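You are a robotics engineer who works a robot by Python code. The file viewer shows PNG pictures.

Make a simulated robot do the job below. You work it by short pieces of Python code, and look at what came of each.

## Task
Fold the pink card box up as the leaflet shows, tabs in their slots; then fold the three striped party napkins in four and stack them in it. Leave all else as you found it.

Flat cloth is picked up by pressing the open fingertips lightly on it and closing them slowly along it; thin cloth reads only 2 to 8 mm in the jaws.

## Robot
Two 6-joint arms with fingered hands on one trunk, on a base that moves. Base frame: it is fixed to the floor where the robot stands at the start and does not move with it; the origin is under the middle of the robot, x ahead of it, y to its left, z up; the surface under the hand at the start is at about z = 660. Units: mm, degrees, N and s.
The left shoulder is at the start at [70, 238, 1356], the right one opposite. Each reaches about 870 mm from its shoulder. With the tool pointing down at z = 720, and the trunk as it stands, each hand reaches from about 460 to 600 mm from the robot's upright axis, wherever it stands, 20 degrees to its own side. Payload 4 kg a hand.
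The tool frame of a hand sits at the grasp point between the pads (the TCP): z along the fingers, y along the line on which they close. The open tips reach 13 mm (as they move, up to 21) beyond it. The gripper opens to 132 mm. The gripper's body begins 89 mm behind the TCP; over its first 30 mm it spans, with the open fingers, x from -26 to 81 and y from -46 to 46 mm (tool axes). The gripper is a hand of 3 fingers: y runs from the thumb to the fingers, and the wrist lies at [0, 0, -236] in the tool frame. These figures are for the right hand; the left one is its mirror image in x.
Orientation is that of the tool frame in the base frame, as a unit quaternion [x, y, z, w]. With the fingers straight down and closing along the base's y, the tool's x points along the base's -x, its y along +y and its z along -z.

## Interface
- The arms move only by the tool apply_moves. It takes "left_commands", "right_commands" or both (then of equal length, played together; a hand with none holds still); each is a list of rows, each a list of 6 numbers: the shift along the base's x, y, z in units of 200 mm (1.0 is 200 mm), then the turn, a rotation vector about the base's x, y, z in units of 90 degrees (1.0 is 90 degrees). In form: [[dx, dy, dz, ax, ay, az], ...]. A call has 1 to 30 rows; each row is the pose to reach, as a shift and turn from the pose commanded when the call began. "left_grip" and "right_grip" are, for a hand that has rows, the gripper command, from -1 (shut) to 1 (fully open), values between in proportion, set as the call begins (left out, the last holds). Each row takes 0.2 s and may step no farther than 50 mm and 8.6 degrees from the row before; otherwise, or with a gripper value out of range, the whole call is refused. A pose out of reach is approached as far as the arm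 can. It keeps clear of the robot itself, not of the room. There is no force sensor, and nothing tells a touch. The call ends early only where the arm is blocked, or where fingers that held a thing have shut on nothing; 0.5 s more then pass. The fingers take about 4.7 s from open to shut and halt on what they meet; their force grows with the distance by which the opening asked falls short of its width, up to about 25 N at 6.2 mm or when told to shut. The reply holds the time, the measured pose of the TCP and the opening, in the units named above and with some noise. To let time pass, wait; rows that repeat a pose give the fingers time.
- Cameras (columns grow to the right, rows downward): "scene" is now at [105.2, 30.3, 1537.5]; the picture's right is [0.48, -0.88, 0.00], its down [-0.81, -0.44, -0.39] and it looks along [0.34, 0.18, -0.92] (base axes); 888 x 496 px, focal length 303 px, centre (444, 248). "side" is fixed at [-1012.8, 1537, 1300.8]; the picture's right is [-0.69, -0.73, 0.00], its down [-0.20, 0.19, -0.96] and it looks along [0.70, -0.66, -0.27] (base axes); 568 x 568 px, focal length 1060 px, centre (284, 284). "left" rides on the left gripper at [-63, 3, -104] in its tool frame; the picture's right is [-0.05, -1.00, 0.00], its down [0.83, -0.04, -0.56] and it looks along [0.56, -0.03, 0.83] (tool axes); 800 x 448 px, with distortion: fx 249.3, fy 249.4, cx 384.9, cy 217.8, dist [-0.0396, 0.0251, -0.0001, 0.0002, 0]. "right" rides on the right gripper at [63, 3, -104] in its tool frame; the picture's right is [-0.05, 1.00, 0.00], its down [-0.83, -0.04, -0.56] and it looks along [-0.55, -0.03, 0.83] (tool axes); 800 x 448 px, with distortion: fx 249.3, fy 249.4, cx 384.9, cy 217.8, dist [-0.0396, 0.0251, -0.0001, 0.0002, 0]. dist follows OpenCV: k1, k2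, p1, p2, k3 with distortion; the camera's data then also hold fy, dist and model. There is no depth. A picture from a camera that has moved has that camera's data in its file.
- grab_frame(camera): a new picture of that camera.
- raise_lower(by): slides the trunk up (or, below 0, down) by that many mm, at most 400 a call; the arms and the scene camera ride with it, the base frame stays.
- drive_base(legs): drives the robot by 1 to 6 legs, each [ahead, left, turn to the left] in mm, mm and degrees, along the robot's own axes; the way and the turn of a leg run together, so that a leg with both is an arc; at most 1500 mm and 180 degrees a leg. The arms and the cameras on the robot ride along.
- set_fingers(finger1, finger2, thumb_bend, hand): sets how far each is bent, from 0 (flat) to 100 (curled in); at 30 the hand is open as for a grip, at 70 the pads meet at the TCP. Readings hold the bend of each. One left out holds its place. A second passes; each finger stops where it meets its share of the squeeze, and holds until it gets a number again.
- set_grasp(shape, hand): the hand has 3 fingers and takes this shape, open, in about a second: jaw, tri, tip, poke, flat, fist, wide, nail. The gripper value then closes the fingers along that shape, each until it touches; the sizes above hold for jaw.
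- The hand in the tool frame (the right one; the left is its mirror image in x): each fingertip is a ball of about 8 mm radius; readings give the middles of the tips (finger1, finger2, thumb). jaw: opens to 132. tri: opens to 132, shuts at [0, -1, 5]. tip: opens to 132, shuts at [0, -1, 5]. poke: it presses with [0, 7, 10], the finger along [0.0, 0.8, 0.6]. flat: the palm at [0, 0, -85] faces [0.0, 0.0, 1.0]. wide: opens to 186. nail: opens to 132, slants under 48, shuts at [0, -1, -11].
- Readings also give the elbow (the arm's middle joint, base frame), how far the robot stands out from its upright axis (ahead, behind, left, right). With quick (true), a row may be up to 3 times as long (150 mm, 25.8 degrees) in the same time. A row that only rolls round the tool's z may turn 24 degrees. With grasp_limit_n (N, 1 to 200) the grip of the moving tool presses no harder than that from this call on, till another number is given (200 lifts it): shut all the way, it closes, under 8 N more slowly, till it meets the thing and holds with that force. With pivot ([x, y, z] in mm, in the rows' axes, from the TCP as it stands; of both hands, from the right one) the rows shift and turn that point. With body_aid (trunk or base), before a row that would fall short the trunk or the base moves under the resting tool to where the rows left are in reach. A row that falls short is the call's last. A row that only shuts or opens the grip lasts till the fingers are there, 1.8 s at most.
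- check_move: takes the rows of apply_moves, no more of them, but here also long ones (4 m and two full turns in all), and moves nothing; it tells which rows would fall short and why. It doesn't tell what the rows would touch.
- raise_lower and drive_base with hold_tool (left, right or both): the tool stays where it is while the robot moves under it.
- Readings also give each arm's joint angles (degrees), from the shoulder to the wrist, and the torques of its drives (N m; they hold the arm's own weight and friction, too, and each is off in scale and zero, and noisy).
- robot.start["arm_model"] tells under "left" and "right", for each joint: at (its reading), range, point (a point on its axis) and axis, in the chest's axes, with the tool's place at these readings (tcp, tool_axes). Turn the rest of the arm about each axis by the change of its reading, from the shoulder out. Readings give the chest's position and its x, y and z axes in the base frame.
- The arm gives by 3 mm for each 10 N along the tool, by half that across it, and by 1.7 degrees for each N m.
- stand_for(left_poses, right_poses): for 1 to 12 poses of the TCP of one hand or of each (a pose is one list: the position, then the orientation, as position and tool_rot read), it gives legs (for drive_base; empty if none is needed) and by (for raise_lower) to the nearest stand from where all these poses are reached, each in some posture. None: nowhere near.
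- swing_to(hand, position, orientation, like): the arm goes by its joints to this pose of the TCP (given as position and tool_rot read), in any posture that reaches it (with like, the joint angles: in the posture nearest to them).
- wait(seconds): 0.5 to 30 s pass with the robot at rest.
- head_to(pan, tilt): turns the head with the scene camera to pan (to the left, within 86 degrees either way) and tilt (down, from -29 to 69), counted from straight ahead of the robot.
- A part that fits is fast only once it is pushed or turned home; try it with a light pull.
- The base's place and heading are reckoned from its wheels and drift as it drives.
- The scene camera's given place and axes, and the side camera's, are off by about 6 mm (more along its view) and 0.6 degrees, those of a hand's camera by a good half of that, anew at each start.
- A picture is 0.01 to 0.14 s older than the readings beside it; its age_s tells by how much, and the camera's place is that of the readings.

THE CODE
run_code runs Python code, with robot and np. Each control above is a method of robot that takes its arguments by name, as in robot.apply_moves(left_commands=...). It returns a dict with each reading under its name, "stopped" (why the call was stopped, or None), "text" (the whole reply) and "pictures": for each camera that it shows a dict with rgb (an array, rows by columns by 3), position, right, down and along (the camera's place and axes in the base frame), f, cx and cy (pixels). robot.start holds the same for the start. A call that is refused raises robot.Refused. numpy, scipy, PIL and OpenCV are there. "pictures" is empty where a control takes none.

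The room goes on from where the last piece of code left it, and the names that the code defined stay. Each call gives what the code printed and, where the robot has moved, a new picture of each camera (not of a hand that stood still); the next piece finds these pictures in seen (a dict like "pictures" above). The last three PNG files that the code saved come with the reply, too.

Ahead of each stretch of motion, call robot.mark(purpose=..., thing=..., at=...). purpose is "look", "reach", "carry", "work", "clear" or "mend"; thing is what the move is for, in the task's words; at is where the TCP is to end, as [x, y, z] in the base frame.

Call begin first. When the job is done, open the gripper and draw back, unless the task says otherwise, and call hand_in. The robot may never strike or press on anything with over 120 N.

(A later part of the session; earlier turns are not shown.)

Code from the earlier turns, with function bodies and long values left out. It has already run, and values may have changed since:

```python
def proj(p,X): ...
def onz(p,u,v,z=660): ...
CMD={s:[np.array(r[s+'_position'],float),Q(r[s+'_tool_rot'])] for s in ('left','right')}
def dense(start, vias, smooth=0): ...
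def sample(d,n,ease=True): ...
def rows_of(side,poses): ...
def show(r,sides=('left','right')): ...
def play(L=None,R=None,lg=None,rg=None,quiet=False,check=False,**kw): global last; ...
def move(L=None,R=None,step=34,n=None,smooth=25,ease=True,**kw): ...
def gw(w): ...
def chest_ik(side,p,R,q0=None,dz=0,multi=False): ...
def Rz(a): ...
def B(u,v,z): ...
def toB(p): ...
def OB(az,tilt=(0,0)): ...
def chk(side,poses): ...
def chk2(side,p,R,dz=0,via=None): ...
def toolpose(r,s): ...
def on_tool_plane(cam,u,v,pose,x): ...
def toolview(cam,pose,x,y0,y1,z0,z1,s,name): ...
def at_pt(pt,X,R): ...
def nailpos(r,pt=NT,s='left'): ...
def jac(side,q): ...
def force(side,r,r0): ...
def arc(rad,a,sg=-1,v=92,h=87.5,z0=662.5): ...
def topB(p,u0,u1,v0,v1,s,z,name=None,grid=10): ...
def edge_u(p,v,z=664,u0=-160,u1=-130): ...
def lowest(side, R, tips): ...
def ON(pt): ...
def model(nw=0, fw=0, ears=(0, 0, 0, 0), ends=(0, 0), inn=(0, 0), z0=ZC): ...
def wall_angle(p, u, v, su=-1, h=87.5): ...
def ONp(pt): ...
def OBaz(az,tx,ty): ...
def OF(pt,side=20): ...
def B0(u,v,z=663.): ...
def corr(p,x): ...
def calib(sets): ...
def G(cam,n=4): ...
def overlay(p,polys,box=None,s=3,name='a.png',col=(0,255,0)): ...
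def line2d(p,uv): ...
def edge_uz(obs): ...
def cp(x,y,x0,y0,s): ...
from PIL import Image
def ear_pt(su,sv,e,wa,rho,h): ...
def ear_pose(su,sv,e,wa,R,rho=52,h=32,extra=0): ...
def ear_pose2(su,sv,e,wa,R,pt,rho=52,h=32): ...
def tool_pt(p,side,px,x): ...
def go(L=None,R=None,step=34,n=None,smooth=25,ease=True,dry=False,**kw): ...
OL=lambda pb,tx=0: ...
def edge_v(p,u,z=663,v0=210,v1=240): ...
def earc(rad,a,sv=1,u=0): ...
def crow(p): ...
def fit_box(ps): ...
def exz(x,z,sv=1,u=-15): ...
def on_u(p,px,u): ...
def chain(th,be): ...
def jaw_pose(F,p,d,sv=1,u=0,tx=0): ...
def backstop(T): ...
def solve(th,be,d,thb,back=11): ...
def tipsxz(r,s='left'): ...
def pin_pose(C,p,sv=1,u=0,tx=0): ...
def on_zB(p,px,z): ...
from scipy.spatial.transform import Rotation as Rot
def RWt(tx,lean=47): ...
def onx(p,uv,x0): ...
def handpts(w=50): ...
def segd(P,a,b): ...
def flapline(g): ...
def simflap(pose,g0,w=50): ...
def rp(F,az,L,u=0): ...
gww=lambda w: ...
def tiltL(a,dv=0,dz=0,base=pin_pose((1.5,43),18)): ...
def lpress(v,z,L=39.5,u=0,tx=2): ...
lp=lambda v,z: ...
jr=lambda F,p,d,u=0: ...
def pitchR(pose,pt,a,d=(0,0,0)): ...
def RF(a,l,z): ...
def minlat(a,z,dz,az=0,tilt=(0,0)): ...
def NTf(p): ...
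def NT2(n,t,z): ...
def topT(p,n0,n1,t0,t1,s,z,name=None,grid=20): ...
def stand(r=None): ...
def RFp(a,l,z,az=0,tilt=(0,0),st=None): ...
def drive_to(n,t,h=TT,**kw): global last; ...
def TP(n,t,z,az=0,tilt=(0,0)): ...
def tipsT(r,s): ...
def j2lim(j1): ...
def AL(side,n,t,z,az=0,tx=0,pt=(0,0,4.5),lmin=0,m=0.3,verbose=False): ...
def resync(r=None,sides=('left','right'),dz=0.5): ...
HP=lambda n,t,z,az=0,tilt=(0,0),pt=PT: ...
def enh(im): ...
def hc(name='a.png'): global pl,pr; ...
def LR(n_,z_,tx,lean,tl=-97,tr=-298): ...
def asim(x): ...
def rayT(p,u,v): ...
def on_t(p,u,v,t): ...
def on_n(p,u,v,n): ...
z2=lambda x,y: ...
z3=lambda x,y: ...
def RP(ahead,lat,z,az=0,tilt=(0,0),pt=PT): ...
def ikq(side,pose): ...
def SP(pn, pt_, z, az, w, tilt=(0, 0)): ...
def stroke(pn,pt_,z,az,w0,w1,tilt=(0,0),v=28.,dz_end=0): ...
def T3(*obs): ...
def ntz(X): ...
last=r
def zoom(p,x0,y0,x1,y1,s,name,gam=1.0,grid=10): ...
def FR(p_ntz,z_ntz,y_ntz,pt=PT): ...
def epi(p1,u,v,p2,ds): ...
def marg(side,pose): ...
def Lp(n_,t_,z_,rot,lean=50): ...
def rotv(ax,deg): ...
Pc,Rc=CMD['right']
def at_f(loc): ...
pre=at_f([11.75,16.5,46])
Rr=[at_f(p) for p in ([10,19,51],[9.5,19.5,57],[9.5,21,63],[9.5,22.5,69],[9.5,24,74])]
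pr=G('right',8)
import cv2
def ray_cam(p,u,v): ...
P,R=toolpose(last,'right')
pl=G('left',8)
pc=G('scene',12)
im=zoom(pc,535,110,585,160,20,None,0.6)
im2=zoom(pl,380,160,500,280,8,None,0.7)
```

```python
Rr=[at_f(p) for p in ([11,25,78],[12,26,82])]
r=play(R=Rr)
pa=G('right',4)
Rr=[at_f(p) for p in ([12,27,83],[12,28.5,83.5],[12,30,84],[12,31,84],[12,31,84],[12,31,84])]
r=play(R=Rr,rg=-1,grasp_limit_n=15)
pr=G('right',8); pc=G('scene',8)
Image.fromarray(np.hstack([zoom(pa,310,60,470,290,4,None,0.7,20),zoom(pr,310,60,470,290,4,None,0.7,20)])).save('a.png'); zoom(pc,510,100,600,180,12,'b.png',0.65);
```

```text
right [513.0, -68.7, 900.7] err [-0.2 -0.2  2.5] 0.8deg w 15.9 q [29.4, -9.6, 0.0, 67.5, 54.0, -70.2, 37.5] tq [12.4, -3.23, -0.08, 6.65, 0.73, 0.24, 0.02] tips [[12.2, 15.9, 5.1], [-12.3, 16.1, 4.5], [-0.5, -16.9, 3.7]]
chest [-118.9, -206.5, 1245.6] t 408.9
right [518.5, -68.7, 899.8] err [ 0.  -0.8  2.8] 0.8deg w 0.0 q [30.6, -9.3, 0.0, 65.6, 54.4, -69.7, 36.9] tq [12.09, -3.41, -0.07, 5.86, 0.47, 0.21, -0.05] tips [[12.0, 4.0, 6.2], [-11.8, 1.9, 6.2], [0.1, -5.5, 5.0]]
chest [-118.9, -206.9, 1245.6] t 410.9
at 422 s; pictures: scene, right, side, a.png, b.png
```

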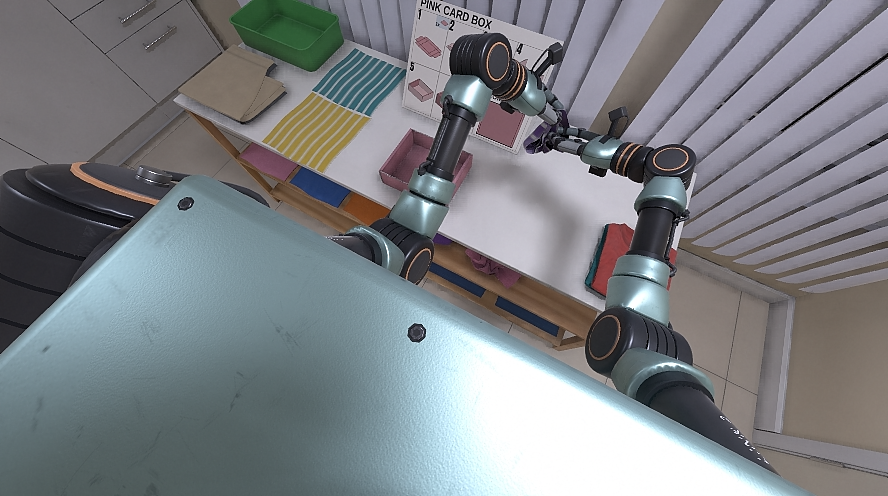

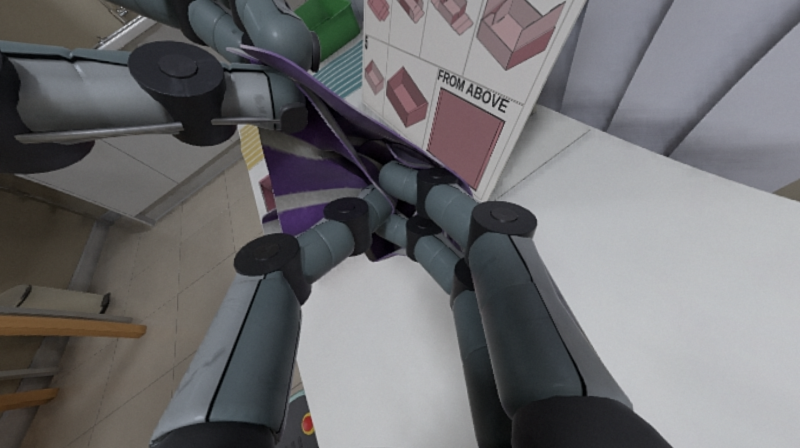

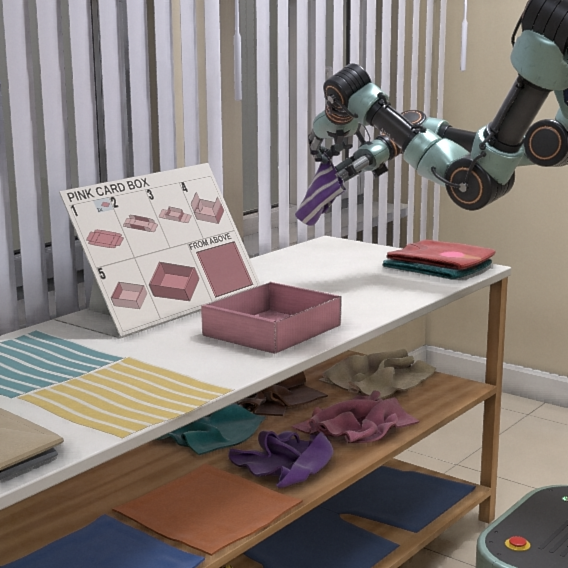

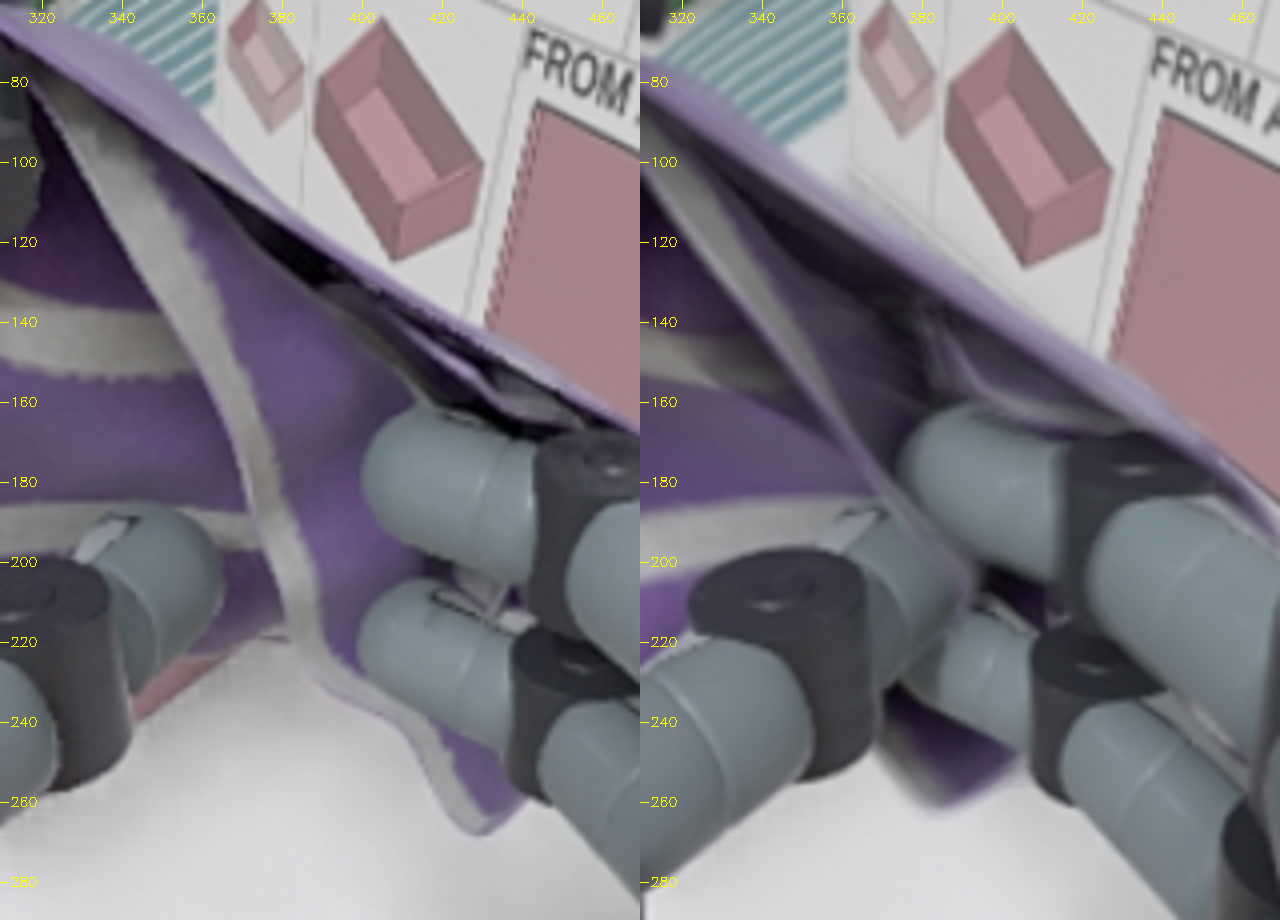

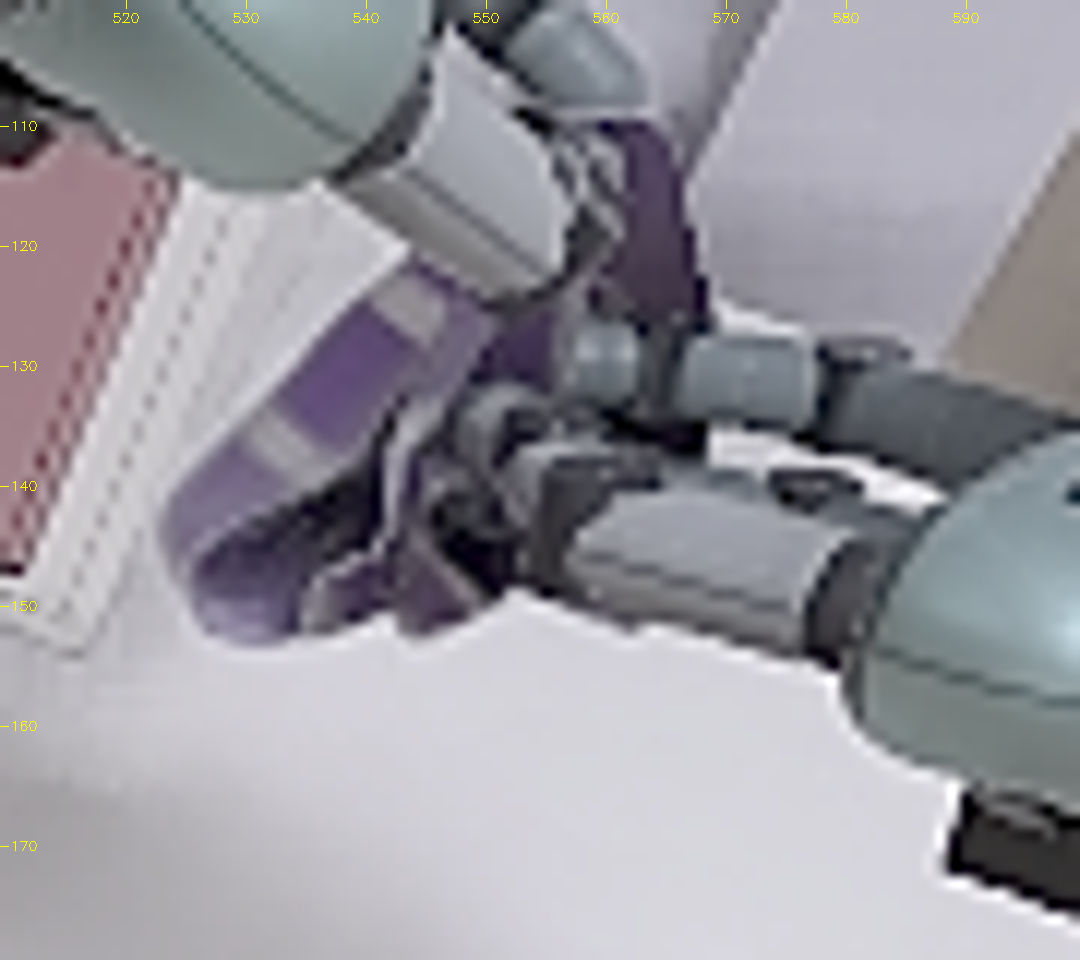

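```python
robot.mark(purpose='mend',thing='purple striped napkin: part its two corners',at=list(map(float,NT2(500,-165,862))))
r=play(L=[CMD['left']],lg=-1,grasp_limit_n=1.5)
p0,R0=CMD['right']
Rr=[(p0+NT2(-4*k/6,-22*k/6,-30*k/6),R0) for k in range(1,7)]
r=play(R=Rr)
pr=G('right',2); pl=G('left',2); ps=G('side',2)
Image.fromarray(np.hstack([zoom(pl,310,110,480,340,4,None,0.7,20),zoom(pr,260,20,430,250,4,None,0.7,20)])).save('a.png'); zoom(ps,280,130,390,260,8,'b.png',0.7,20);
```

```text
left [509.9, -49.2, 962.2] err [-0.1 -0.5 -0.7] 0.7deg w 0.0 q [24.7, -10.3, 0.0, 97.9, 20.8, -82.9, 54.5] tq [17.29, -2.81, 0.54, 4.89, 0.5, 0.75, -0.02] tips [[-11.9, 3.5, 5.2], [11.8, 4.7, 6.3], [0.2, -8.5, 5.5]]
chest [-118.8, -206.6, 1245.6] t 425.0
right [518.2, -90.7, 869.3] err [ 0.5 -0.5  2.3] 0.9deg w 0.0 q [29.6, -6.4, 0.0, 62.1, 58.8, -68.4, 32.0] tq [12.41, -2.37, -0.13, 6.82, 0.71, 0.09, 0.01] tips [[12.4, 6.2, 7.1], [-11.7, 1.6, 5.1], [0.2, -2.9, 3.7]]
chest [-118.8, -206.7, 1245.6] t 427.2
at 432 s; pictures: scene, right, side, a.png, b.png
```

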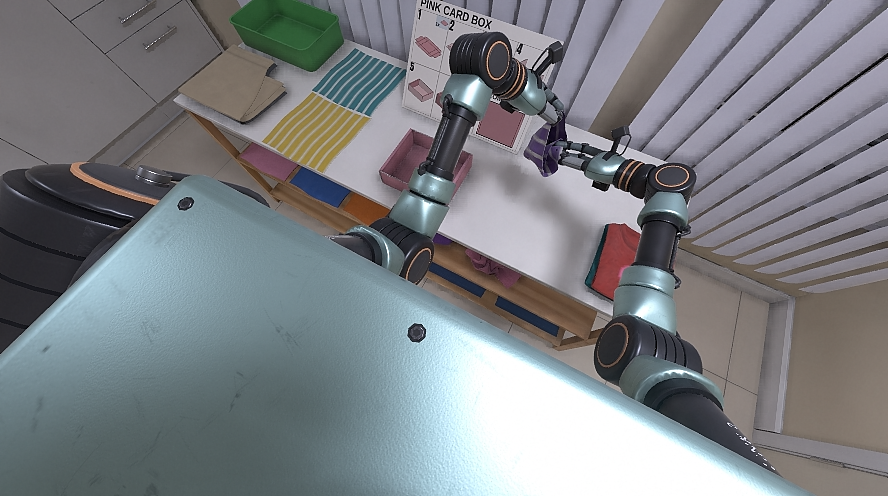

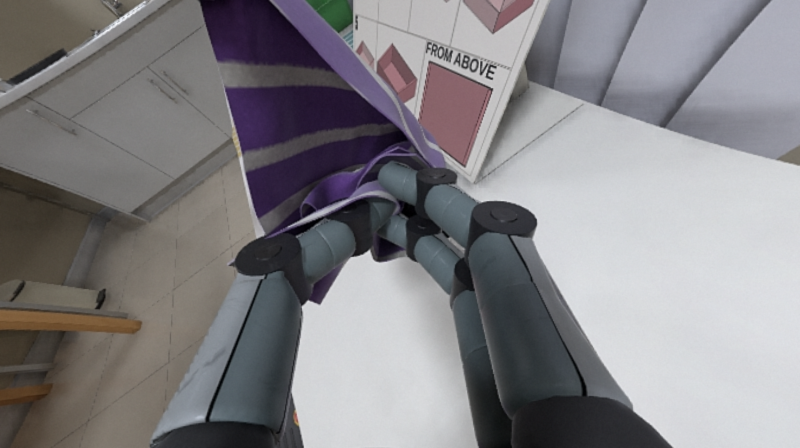

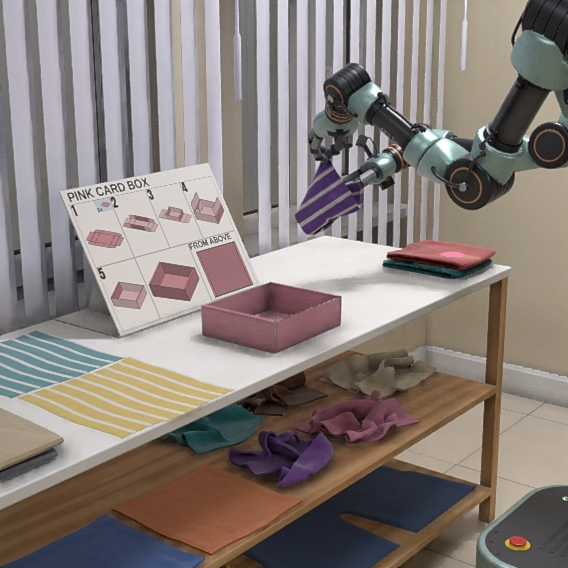

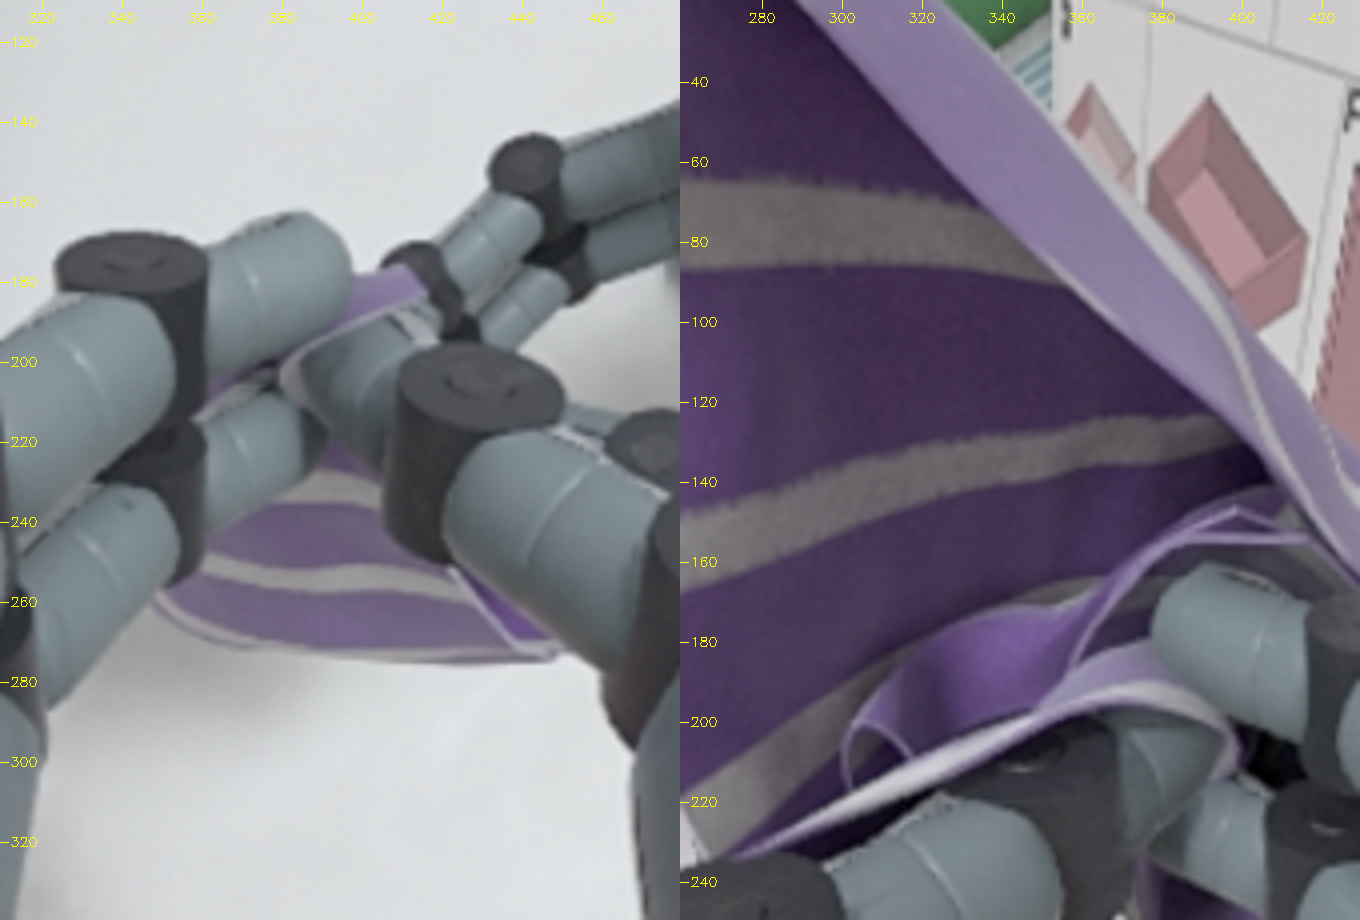

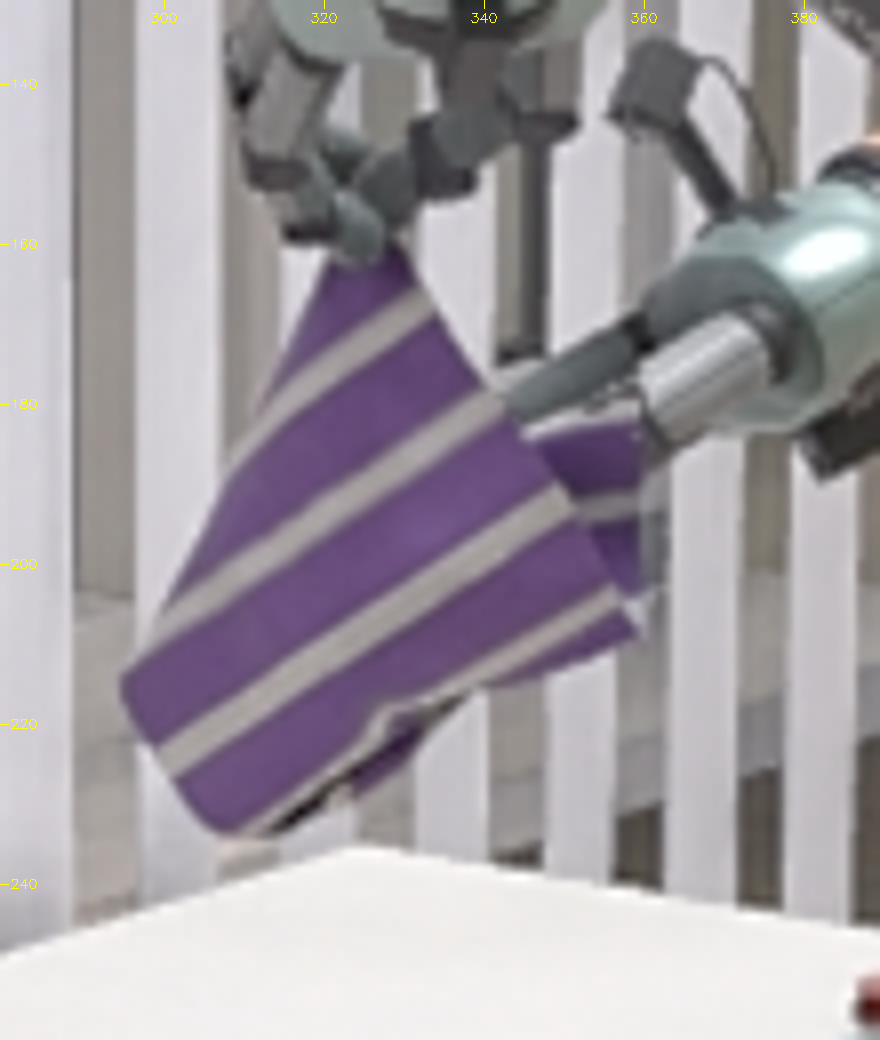

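```python
Lw=[HP(480,-85,965,95,(-27,25)),HP(435,-42,968,148,(-16,16))]
Rw=[HP(470,-200,885,-12,(-10,-58)),HP(435,-247,910,0,(0,-55))]
for a,b in zip(Lw,Rw): print(marg('left',a),marg('right',b))
go(Lw,Rw,n=18,smooth=25,dry=True)
robot.mark(purpose='mend',thing='purple striped napkin: open it out',at=list(map(float,Lw[-1][0])))
r=go(Lw,Rw,n=18,smooth=25,lg=-1,rg=-1,grasp_limit_n=14)
ps=G('side',3); pc=G('scene',3)
zoom(ps,250,120,430,330,6,'a.png',0.8,20); zoom(pc,440,90,660,290,6,'b.png',0.8,20);
```

```text
(0.0, 5.1, [31.0, -7.0, 0.0, 97.0, 17.0, -99.0, 104.0]) (0.0, 10.2, [33.0, -3.0, 0.0, 66.0, 55.0, -85.0, 15.0])
(4.9, 7.8, [33.0, -5.0, 0.0, 100.0, 12.0, -115.0, 157.0]) (0.0, 15.6, [34.0, 2.0, 0.0, 71.0, 58.0, -99.0, 12.0])
Traceback (most recent call last):
  File "code225", line 4, in <module>
    go(Lw,Rw,n=18,smooth=25,dry=True)
    ~~^^^^^^^^^^^^^^^^^^^^^^^^^^^^^^^
  File "code76", line 11, in go
    if 'short' in t: raise RuntimeError('not moved: '+t.split('\n')[0])
                     ^^^^^^^^^^^^^^^^^^^^^^^^^^^^^^^^^^^^^^^^^^^^^^^^^^
RuntimeError: not moved: left hand would fall short: row 18 (row 18: joint 5 at its end (1 is at the shoulder); short by 5.0 mm and 4.0 degrees; the last pose is in reach with the trunk moved by 50.0 mm; with body_aid the robot looks for a place from which the rows are in reach)
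at 438 s; pictures: scene, side
```

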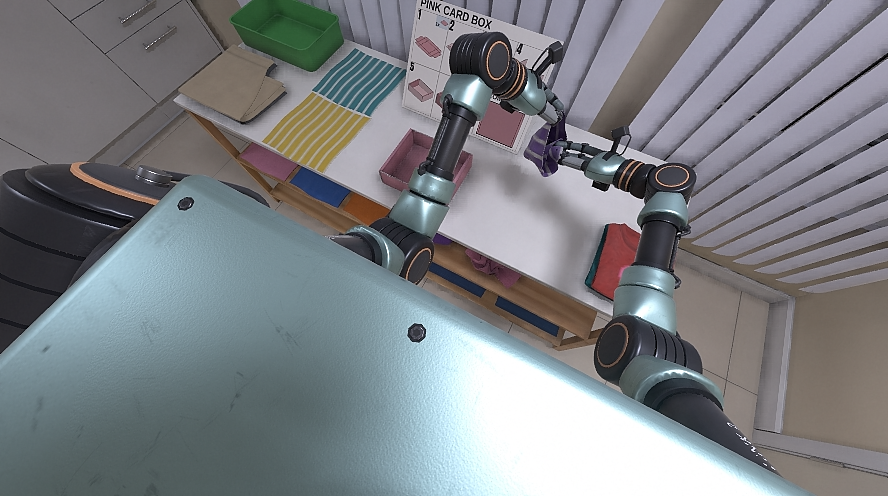

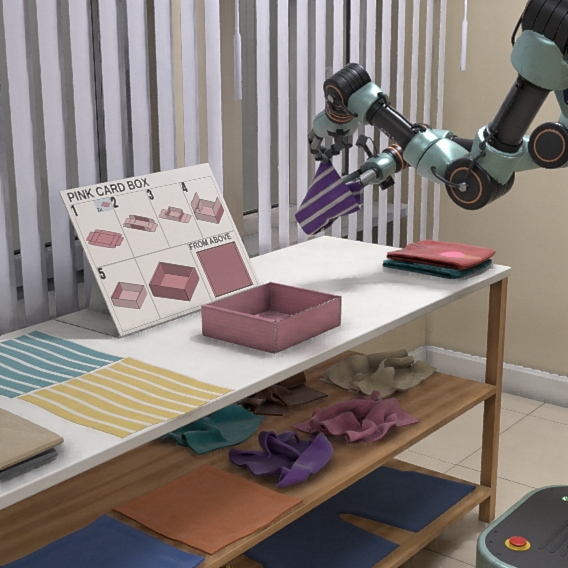

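```python
Lw=[HP(482,-85,960,95,(-27,25)),HP(450,-42,955,150,(-22,17))]
Rw=[HP(475,-200,880,-12,(-10,-58)),HP(450,-247,897,0,(0,-55))]
go(Lw,Rw,n=18,smooth=25,dry=True)
robot.mark(purpose='mend',thing='purple striped napkin: open it out',at=list(map(float,Lw[-1][0])))
r=go(Lw,Rw,n=18,smooth=25,lg=-1,rg=-1,grasp_limit_n=14)
ps=G('side',3); pc=G('scene',3)
zoom(ps,250,120,430,330,6,'a.png',0.8,20); zoom(pc,440,90,660,290,6,'b.png',0.8,20);
```

```text
in reach, 18 rows
left [449.3, 24.5, 959.8] err [-0.2 -0.7  0.8] 0.9deg w 0.0 q [30.1, -5.4, 0.0, 101.6, 11.6, -109.0, 158.2] tq [16.12, -0.71, 0.55, 3.78, 0.17, 0.16, 0.05] tips [[-12.1, 0.7, 5.0], [11.9, -0.9, 4.6], [-0.8, -3.9, 4.7]]
right [482.7, -182.8, 902.4] err [ 0.9 -0.5  2.8] 1.1deg w 0.0 q [35.9, 2.8, 0.0, 65.5, 58.9, -96.8, 8.7] tq [13.57, -0.49, 0.02, 5.85, 0.76, 0.13, -0.07] tips [[12.4, 6.2, 7.1], [-11.7, 2.0, 5.0], [-0.1, -2.3, 3.9]]
chest [-118.6, -207.0, 1245.6] t 447.6
at 452 s; pictures: scene, right, left, side, a.png, b.png
```

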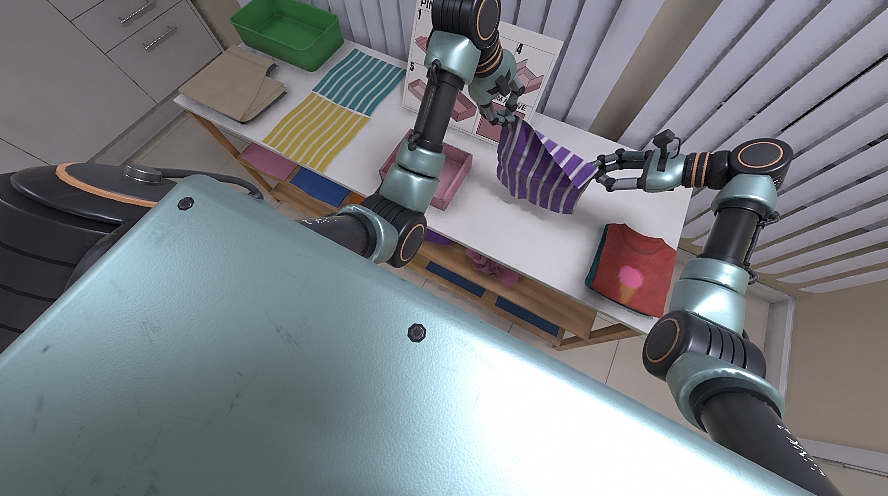

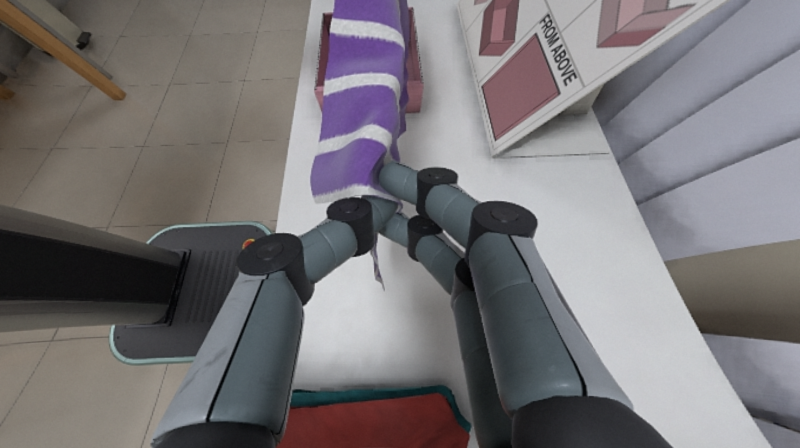

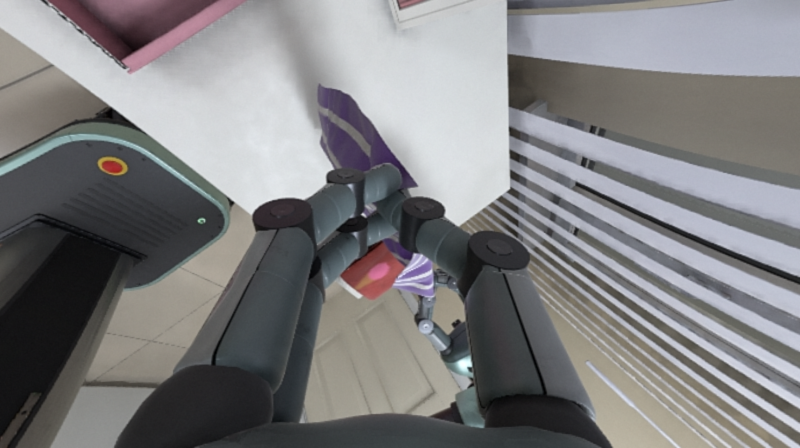

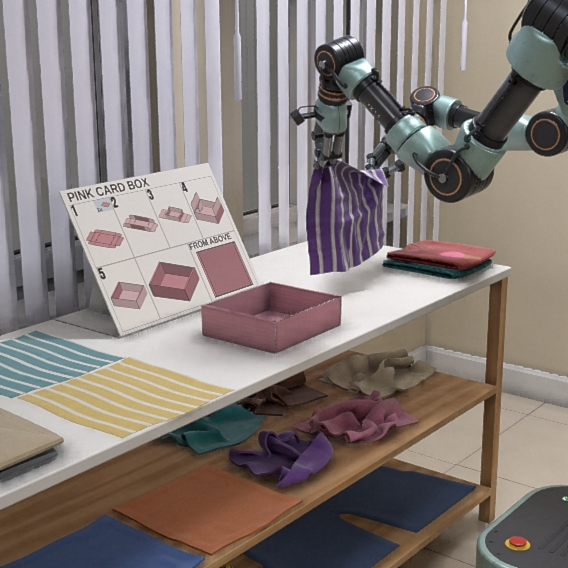

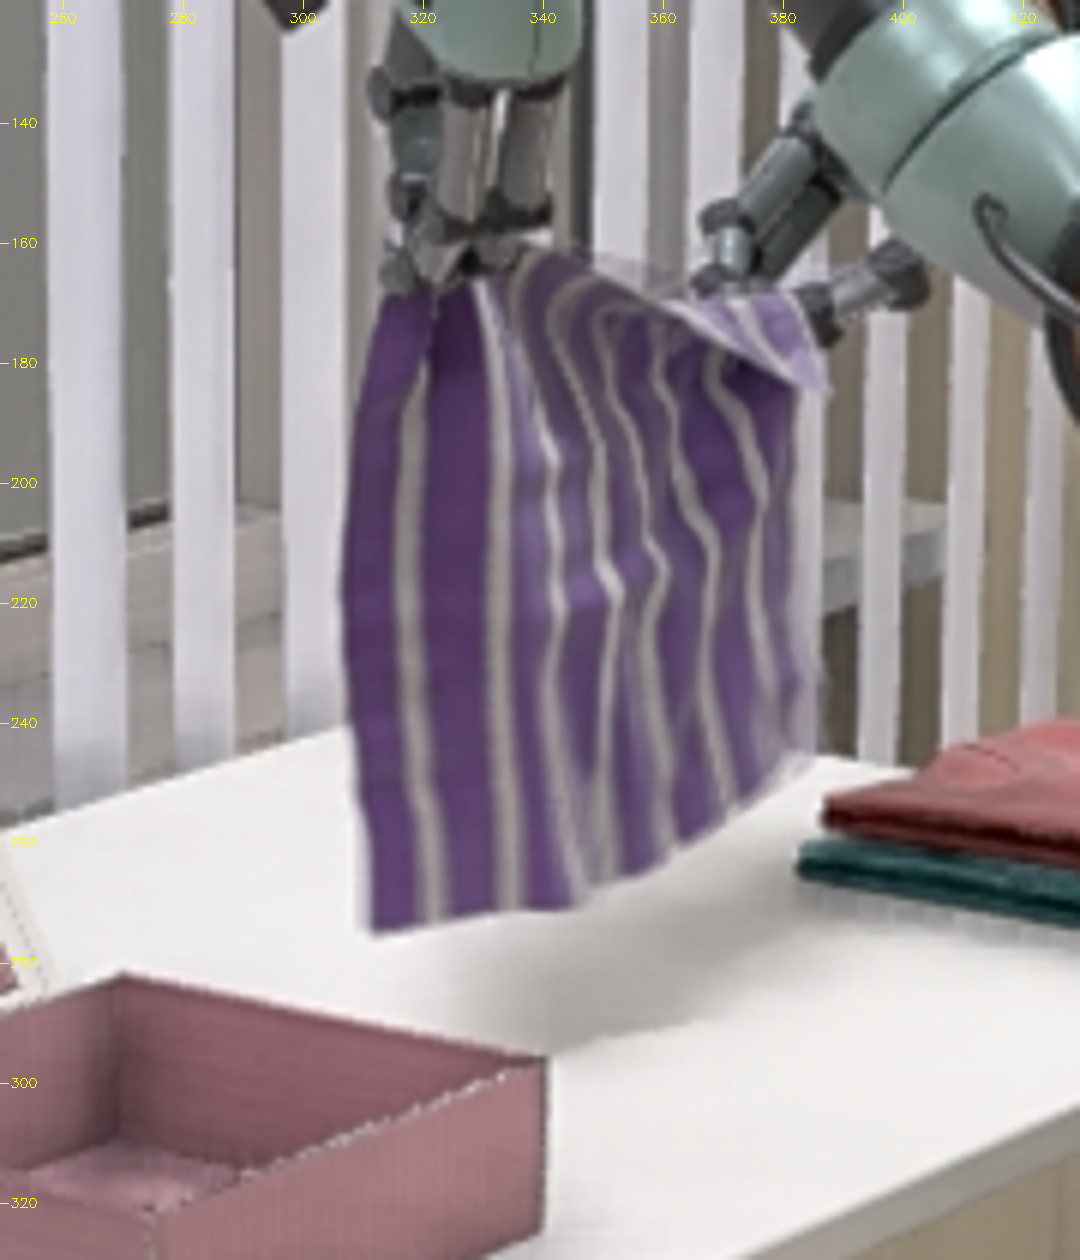

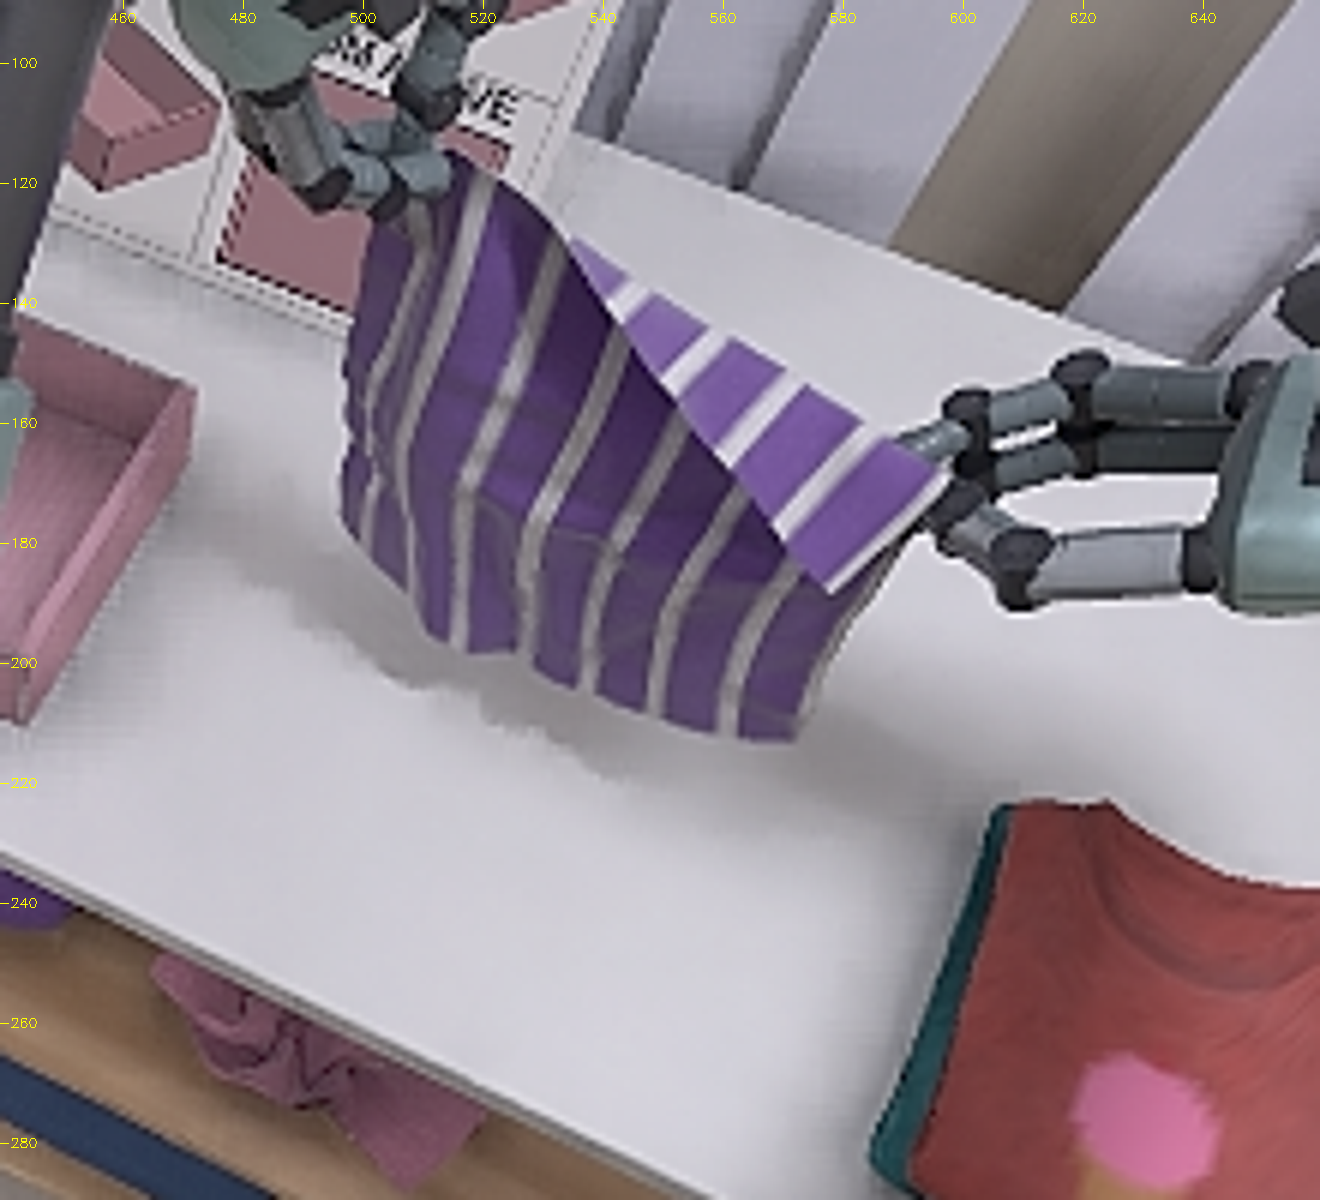

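```python
ps=G('side',2); pc=G('scene',2); pr=G('right',1); pl=G('left',1)
zoom(ps,295,150,400,285,9,'a.png',0.8,10); zoom(pc,485,105,615,225,10,'b.png',0.8,10);
r=robot.wait(seconds=0.5) if False else last
print(tipsT(r,'left'),tipsT(r,'right'))
for nm,obs in [('BL',[(ps,311,275),(pc,496,176),(pl,319,84)]),('BR',[(ps,385,246),(pc,573.5,213),(pr,385,290)]),('TR',[(ps,387.5,185),(pc,577.5,188.5),(pr,313,202)])]:
    X,e=T3(*obs); print(nm,ntz(X),np.round(e,1).tolist())
```

```text
[[455.4, -32.1, 954.2], [444.4, -53.3, 956.9], [453.2, -43.7, 957.3]] [[457.1, -238.6, 908.7], [452.9, -253.8, 889.9], [448.5, -248.2, 900.1]]
BL [481.5 -43.1 719.3] [[0.4, -0.3], [0.8, 0.1], [-1.4, -2.1]]
BR [ 447.1 -270.6  744. ] [[-0.5, -1.2], [-0.0, 2.2], [2.6, -2.3]]
TR [ 413.5 -234.5  885.8] [[2.6, 0.8], [0.7, -0.7], [6.2, -5.6]]
at 461 s; pictures: a.png, b.png
```

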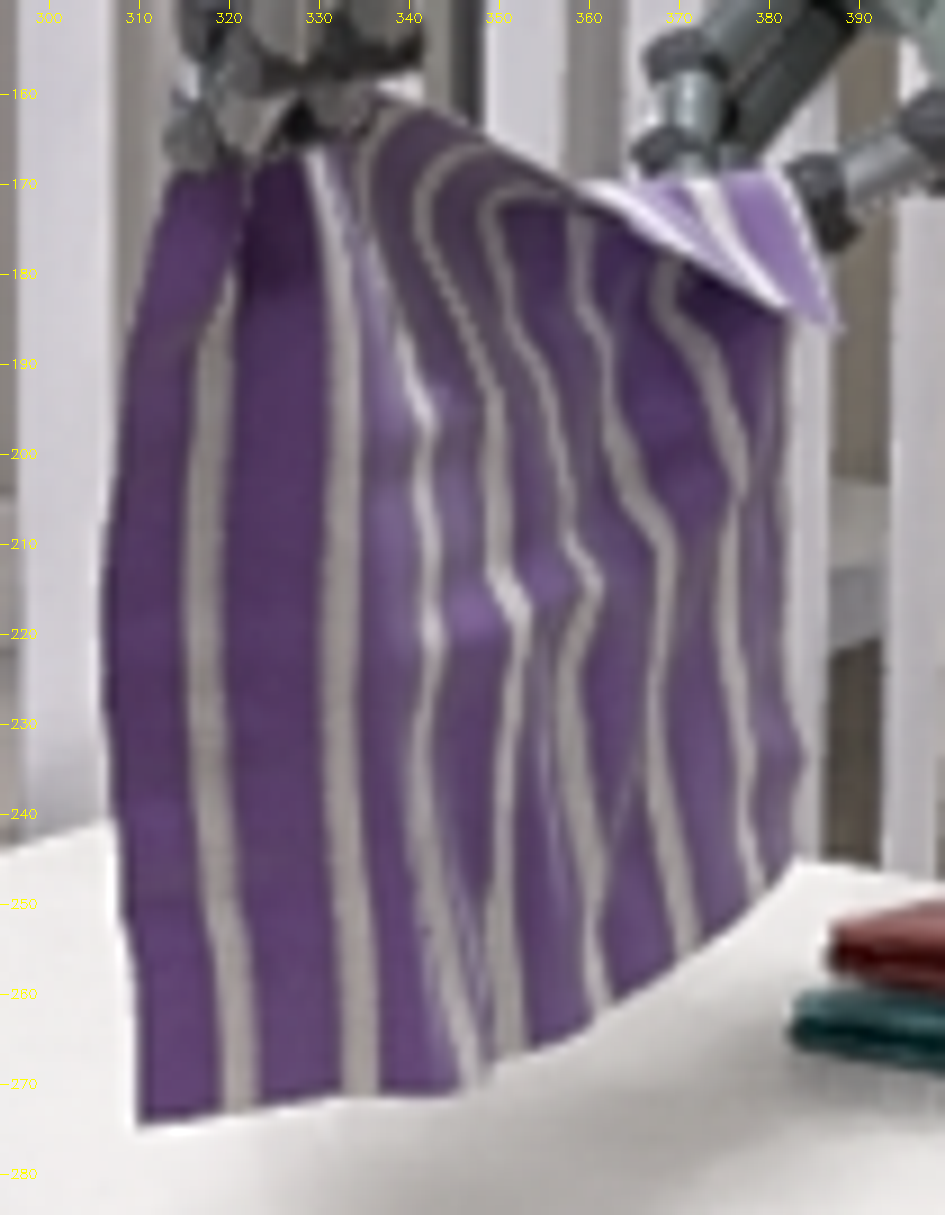

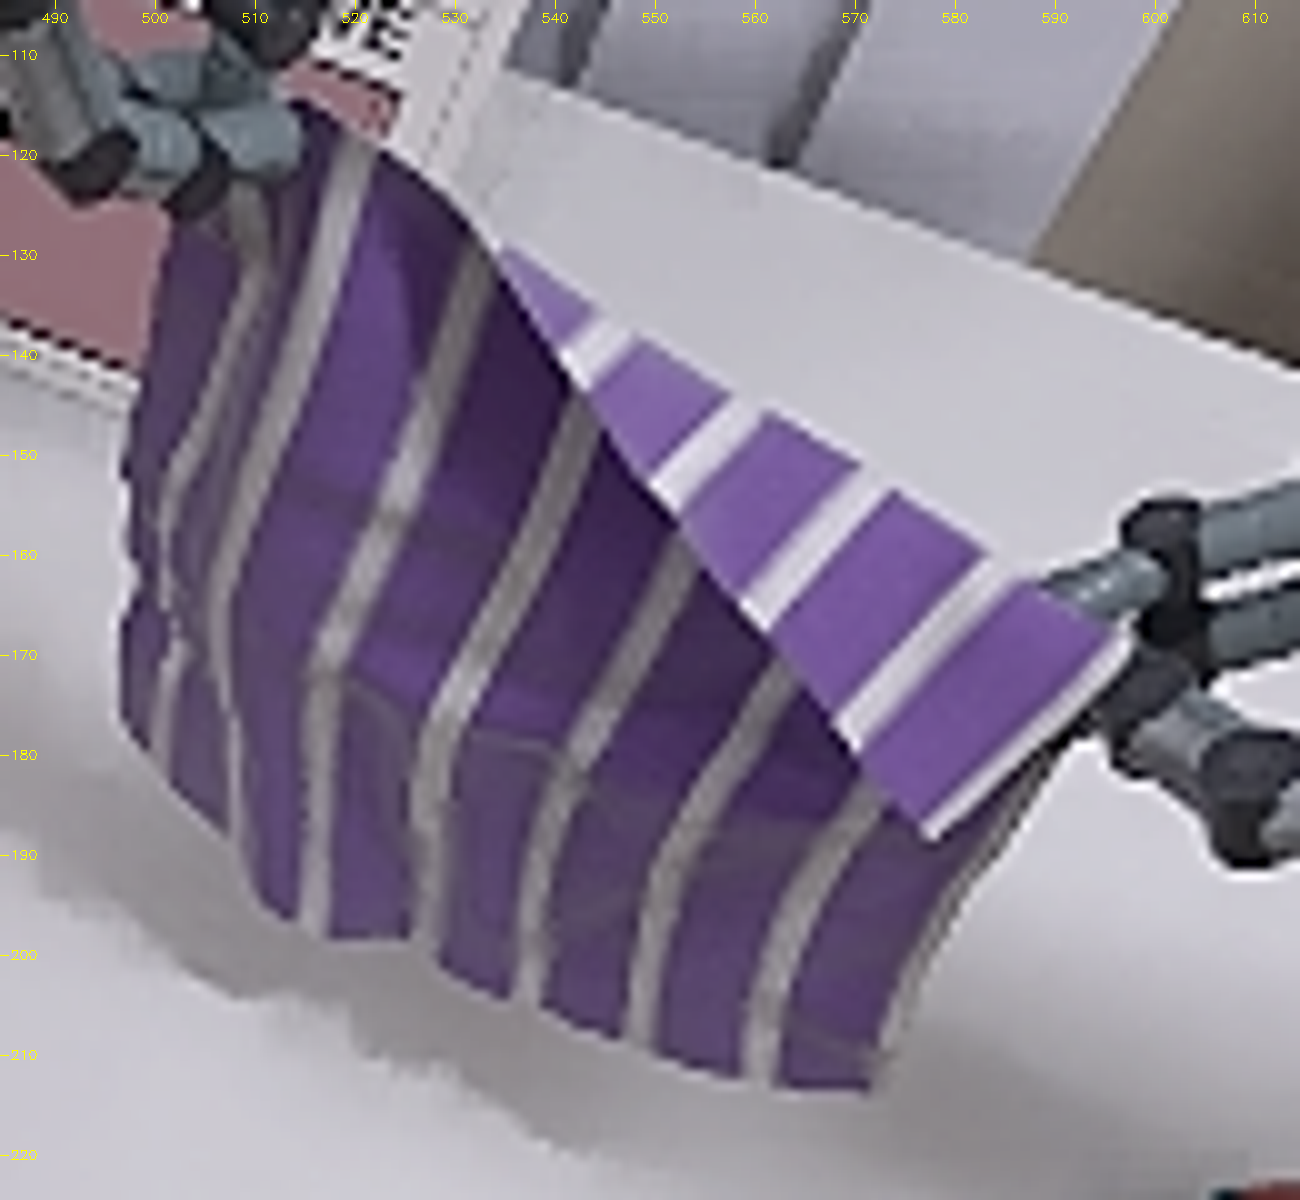

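```python
Lw=[HP(520,-56,935,150,(-24,15)),HP(562,-63,914,150,(-28,14)),HP(546,-63,890,150,(-26,14)),HP(481,-63,838,150,(-22,14)),HP(411,-63,770,150,(-18,16)),HP(383,-63,744,150,(-16,17)),HP(335,-63,692,150,(-13,19)),HP(322,-63,680,150,(-12,20))]
Rw=[HP(520,-273,862,0,(-8,-48)),HP(562,-286,831,0,(-18,-40)),HP(546,-286,807,0,(-16,-38)),HP(481,-286,755,0,(-10,-35)),HP(413,-286,691,0,(-6,-31)),HP(402,-286,680,0,(-5,-30)),HP(398,-286,678,0,(-5,-30)),HP(397,-286,677,0,(-5,-30))]
for a,b in zip(Lw,Rw): print(marg('left',a),marg('right',b))
from scipy.interpolate import PchipInterpolator
from scipy.spatial.transform import Slerp
def timed(side,W,T):
    # waypoints W reached at row numbers T (both hands keep step)
    W=[CMD[side]]+list(W); T=np.array([0]+list(T),float); k=np.arange(1,int(T[-1])+1)
    Pp=PchipInterpolator(T,np.array([w[0] for w in W]))(k)
    Rs=Slerp(T,Rot.from_matrix([w[1] for w in W]))(k).as_matrix()
    return list(zip(Pp,Rs))
def play2(Lw,Rw,T,dry=False,**kw):
    SL=timed('left',Lw,T) if Lw else None; SR=timed('right',Rw,T) if Rw else None
    a={}
    if SL: a['left_commands']=rows_of('left',SL)
    if SR: a['right_commands']=rows_of('right',SR)
    t=robot.check_move(**a)['text']
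    if 'short' in t: raise RuntimeError('not moved: '+t.split('\n')[0])
    if dry: print('in reach'); return
    return play(SL,SR,**kw)
T=[4,8,10,14,18,20,23,25]
play2(Lw,Rw,T,dry=True)
robot.mark(purpose='mend',thing='purple striped napkin: lay it out flat',at=list(map(float,Lw[-1][0])))
r=play2(Lw,Rw,T)
ps=G('side',2); pc=G('scene',2)
zoom(ps,270,220,450,330,7,'a.png',0.8,20); Image.fromarray(topT(pc,280,600,-350,0,3,664,None,20)).save('b.png')
```

```text
(0.0, 7.6, [37.0, -7.0, 0.0, 83.0, 8.0, -96.0, 155.0]) (0.0, 19.3, [47.0, 3.0, 0.0, 44.0, 50.0, -85.0, -4.0])
(0.0, 8.0, [40.0, -7.0, 0.0, 73.0, 6.0, -84.0, 154.0]) (0.0, 18.0, [49.0, 1.0, 0.0, 37.0, 43.0, -71.0, -10.0])
(0.0, 7.0, [38.0, -7.0, 0.0, 74.0, 6.0, -85.0, 154.0]) (0.0, 17.4, [46.0, 1.0, 0.0, 39.0, 40.0, -72.0, -9.0])
(0.0, 2.2, [26.0, -8.0, 0.0, 84.0, 5.0, -87.0, 153.0]) (0.0, 13.5, [35.0, -0.0, 0.0, 51.0, 36.0, -77.0, -5.0])
(0.0, 1.1, [14.0, -8.0, 0.0, 90.0, 8.0, -85.0, 151.0]) (0.0, 8.6, [24.0, -2.0, 0.0, 58.0, 30.0, -77.0, -5.0])
(0.0, 1.7, [10.0, -7.0, 0.0, 91.0, 10.0, -84.0, 150.0]) (0.0, 8.0, [23.0, -2.0, 0.0, 59.0, 29.0, -77.0, -4.0])
(0.0, 3.2, [3.0, -6.0, 0.0, 90.0, 13.0, -80.0, 149.0]) (0.0, 7.9, [22.0, -2.0, 0.0, 59.0, 29.0, -77.0, -4.0])
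(0.0, 3.9, [1.0, -5.0, 0.0, 89.0, 15.0, -79.0, 148.0]) (0.0, 7.9, [22.0, -2.0, 0.0, 59.0, 29.0, -77.0, -5.0])
in reach
left [325.4, -14.5, 684.8] err [-1.2 -0.6  0.7] 1.0deg w 0.0 q [1.2, -5.8, 0.0, 90.0, 13.7, -79.4, 148.9] tq [9.26, -1.75, 0.47, 4.15, 0.06, 0.03, -0.01] tips [[-12.1, 1.9, 5.8], [11.9, -0.9, 4.6], [-0.8, -3.9, 4.7]]
right [434.4, -227.1, 683.2] err [-0.1  0.1  2.3] 1.1deg w 0.0 q [21.8, -1.6, 0.0, 60.3, 30.2, -77.6, -5.1] tq [10.99, -0.67, -0.24, 6.02, 0.29, 0.1, -0.01] tips [[12.4, 6.2, 7.1], [-11.7, 2.0, 5.0], [-0.1, -2.3, 3.9]]
chest [-119.9, -206.8, 1245.6] t 471.9
at 475 s; pictures: scene, right, left, side, a.png, b.png
```

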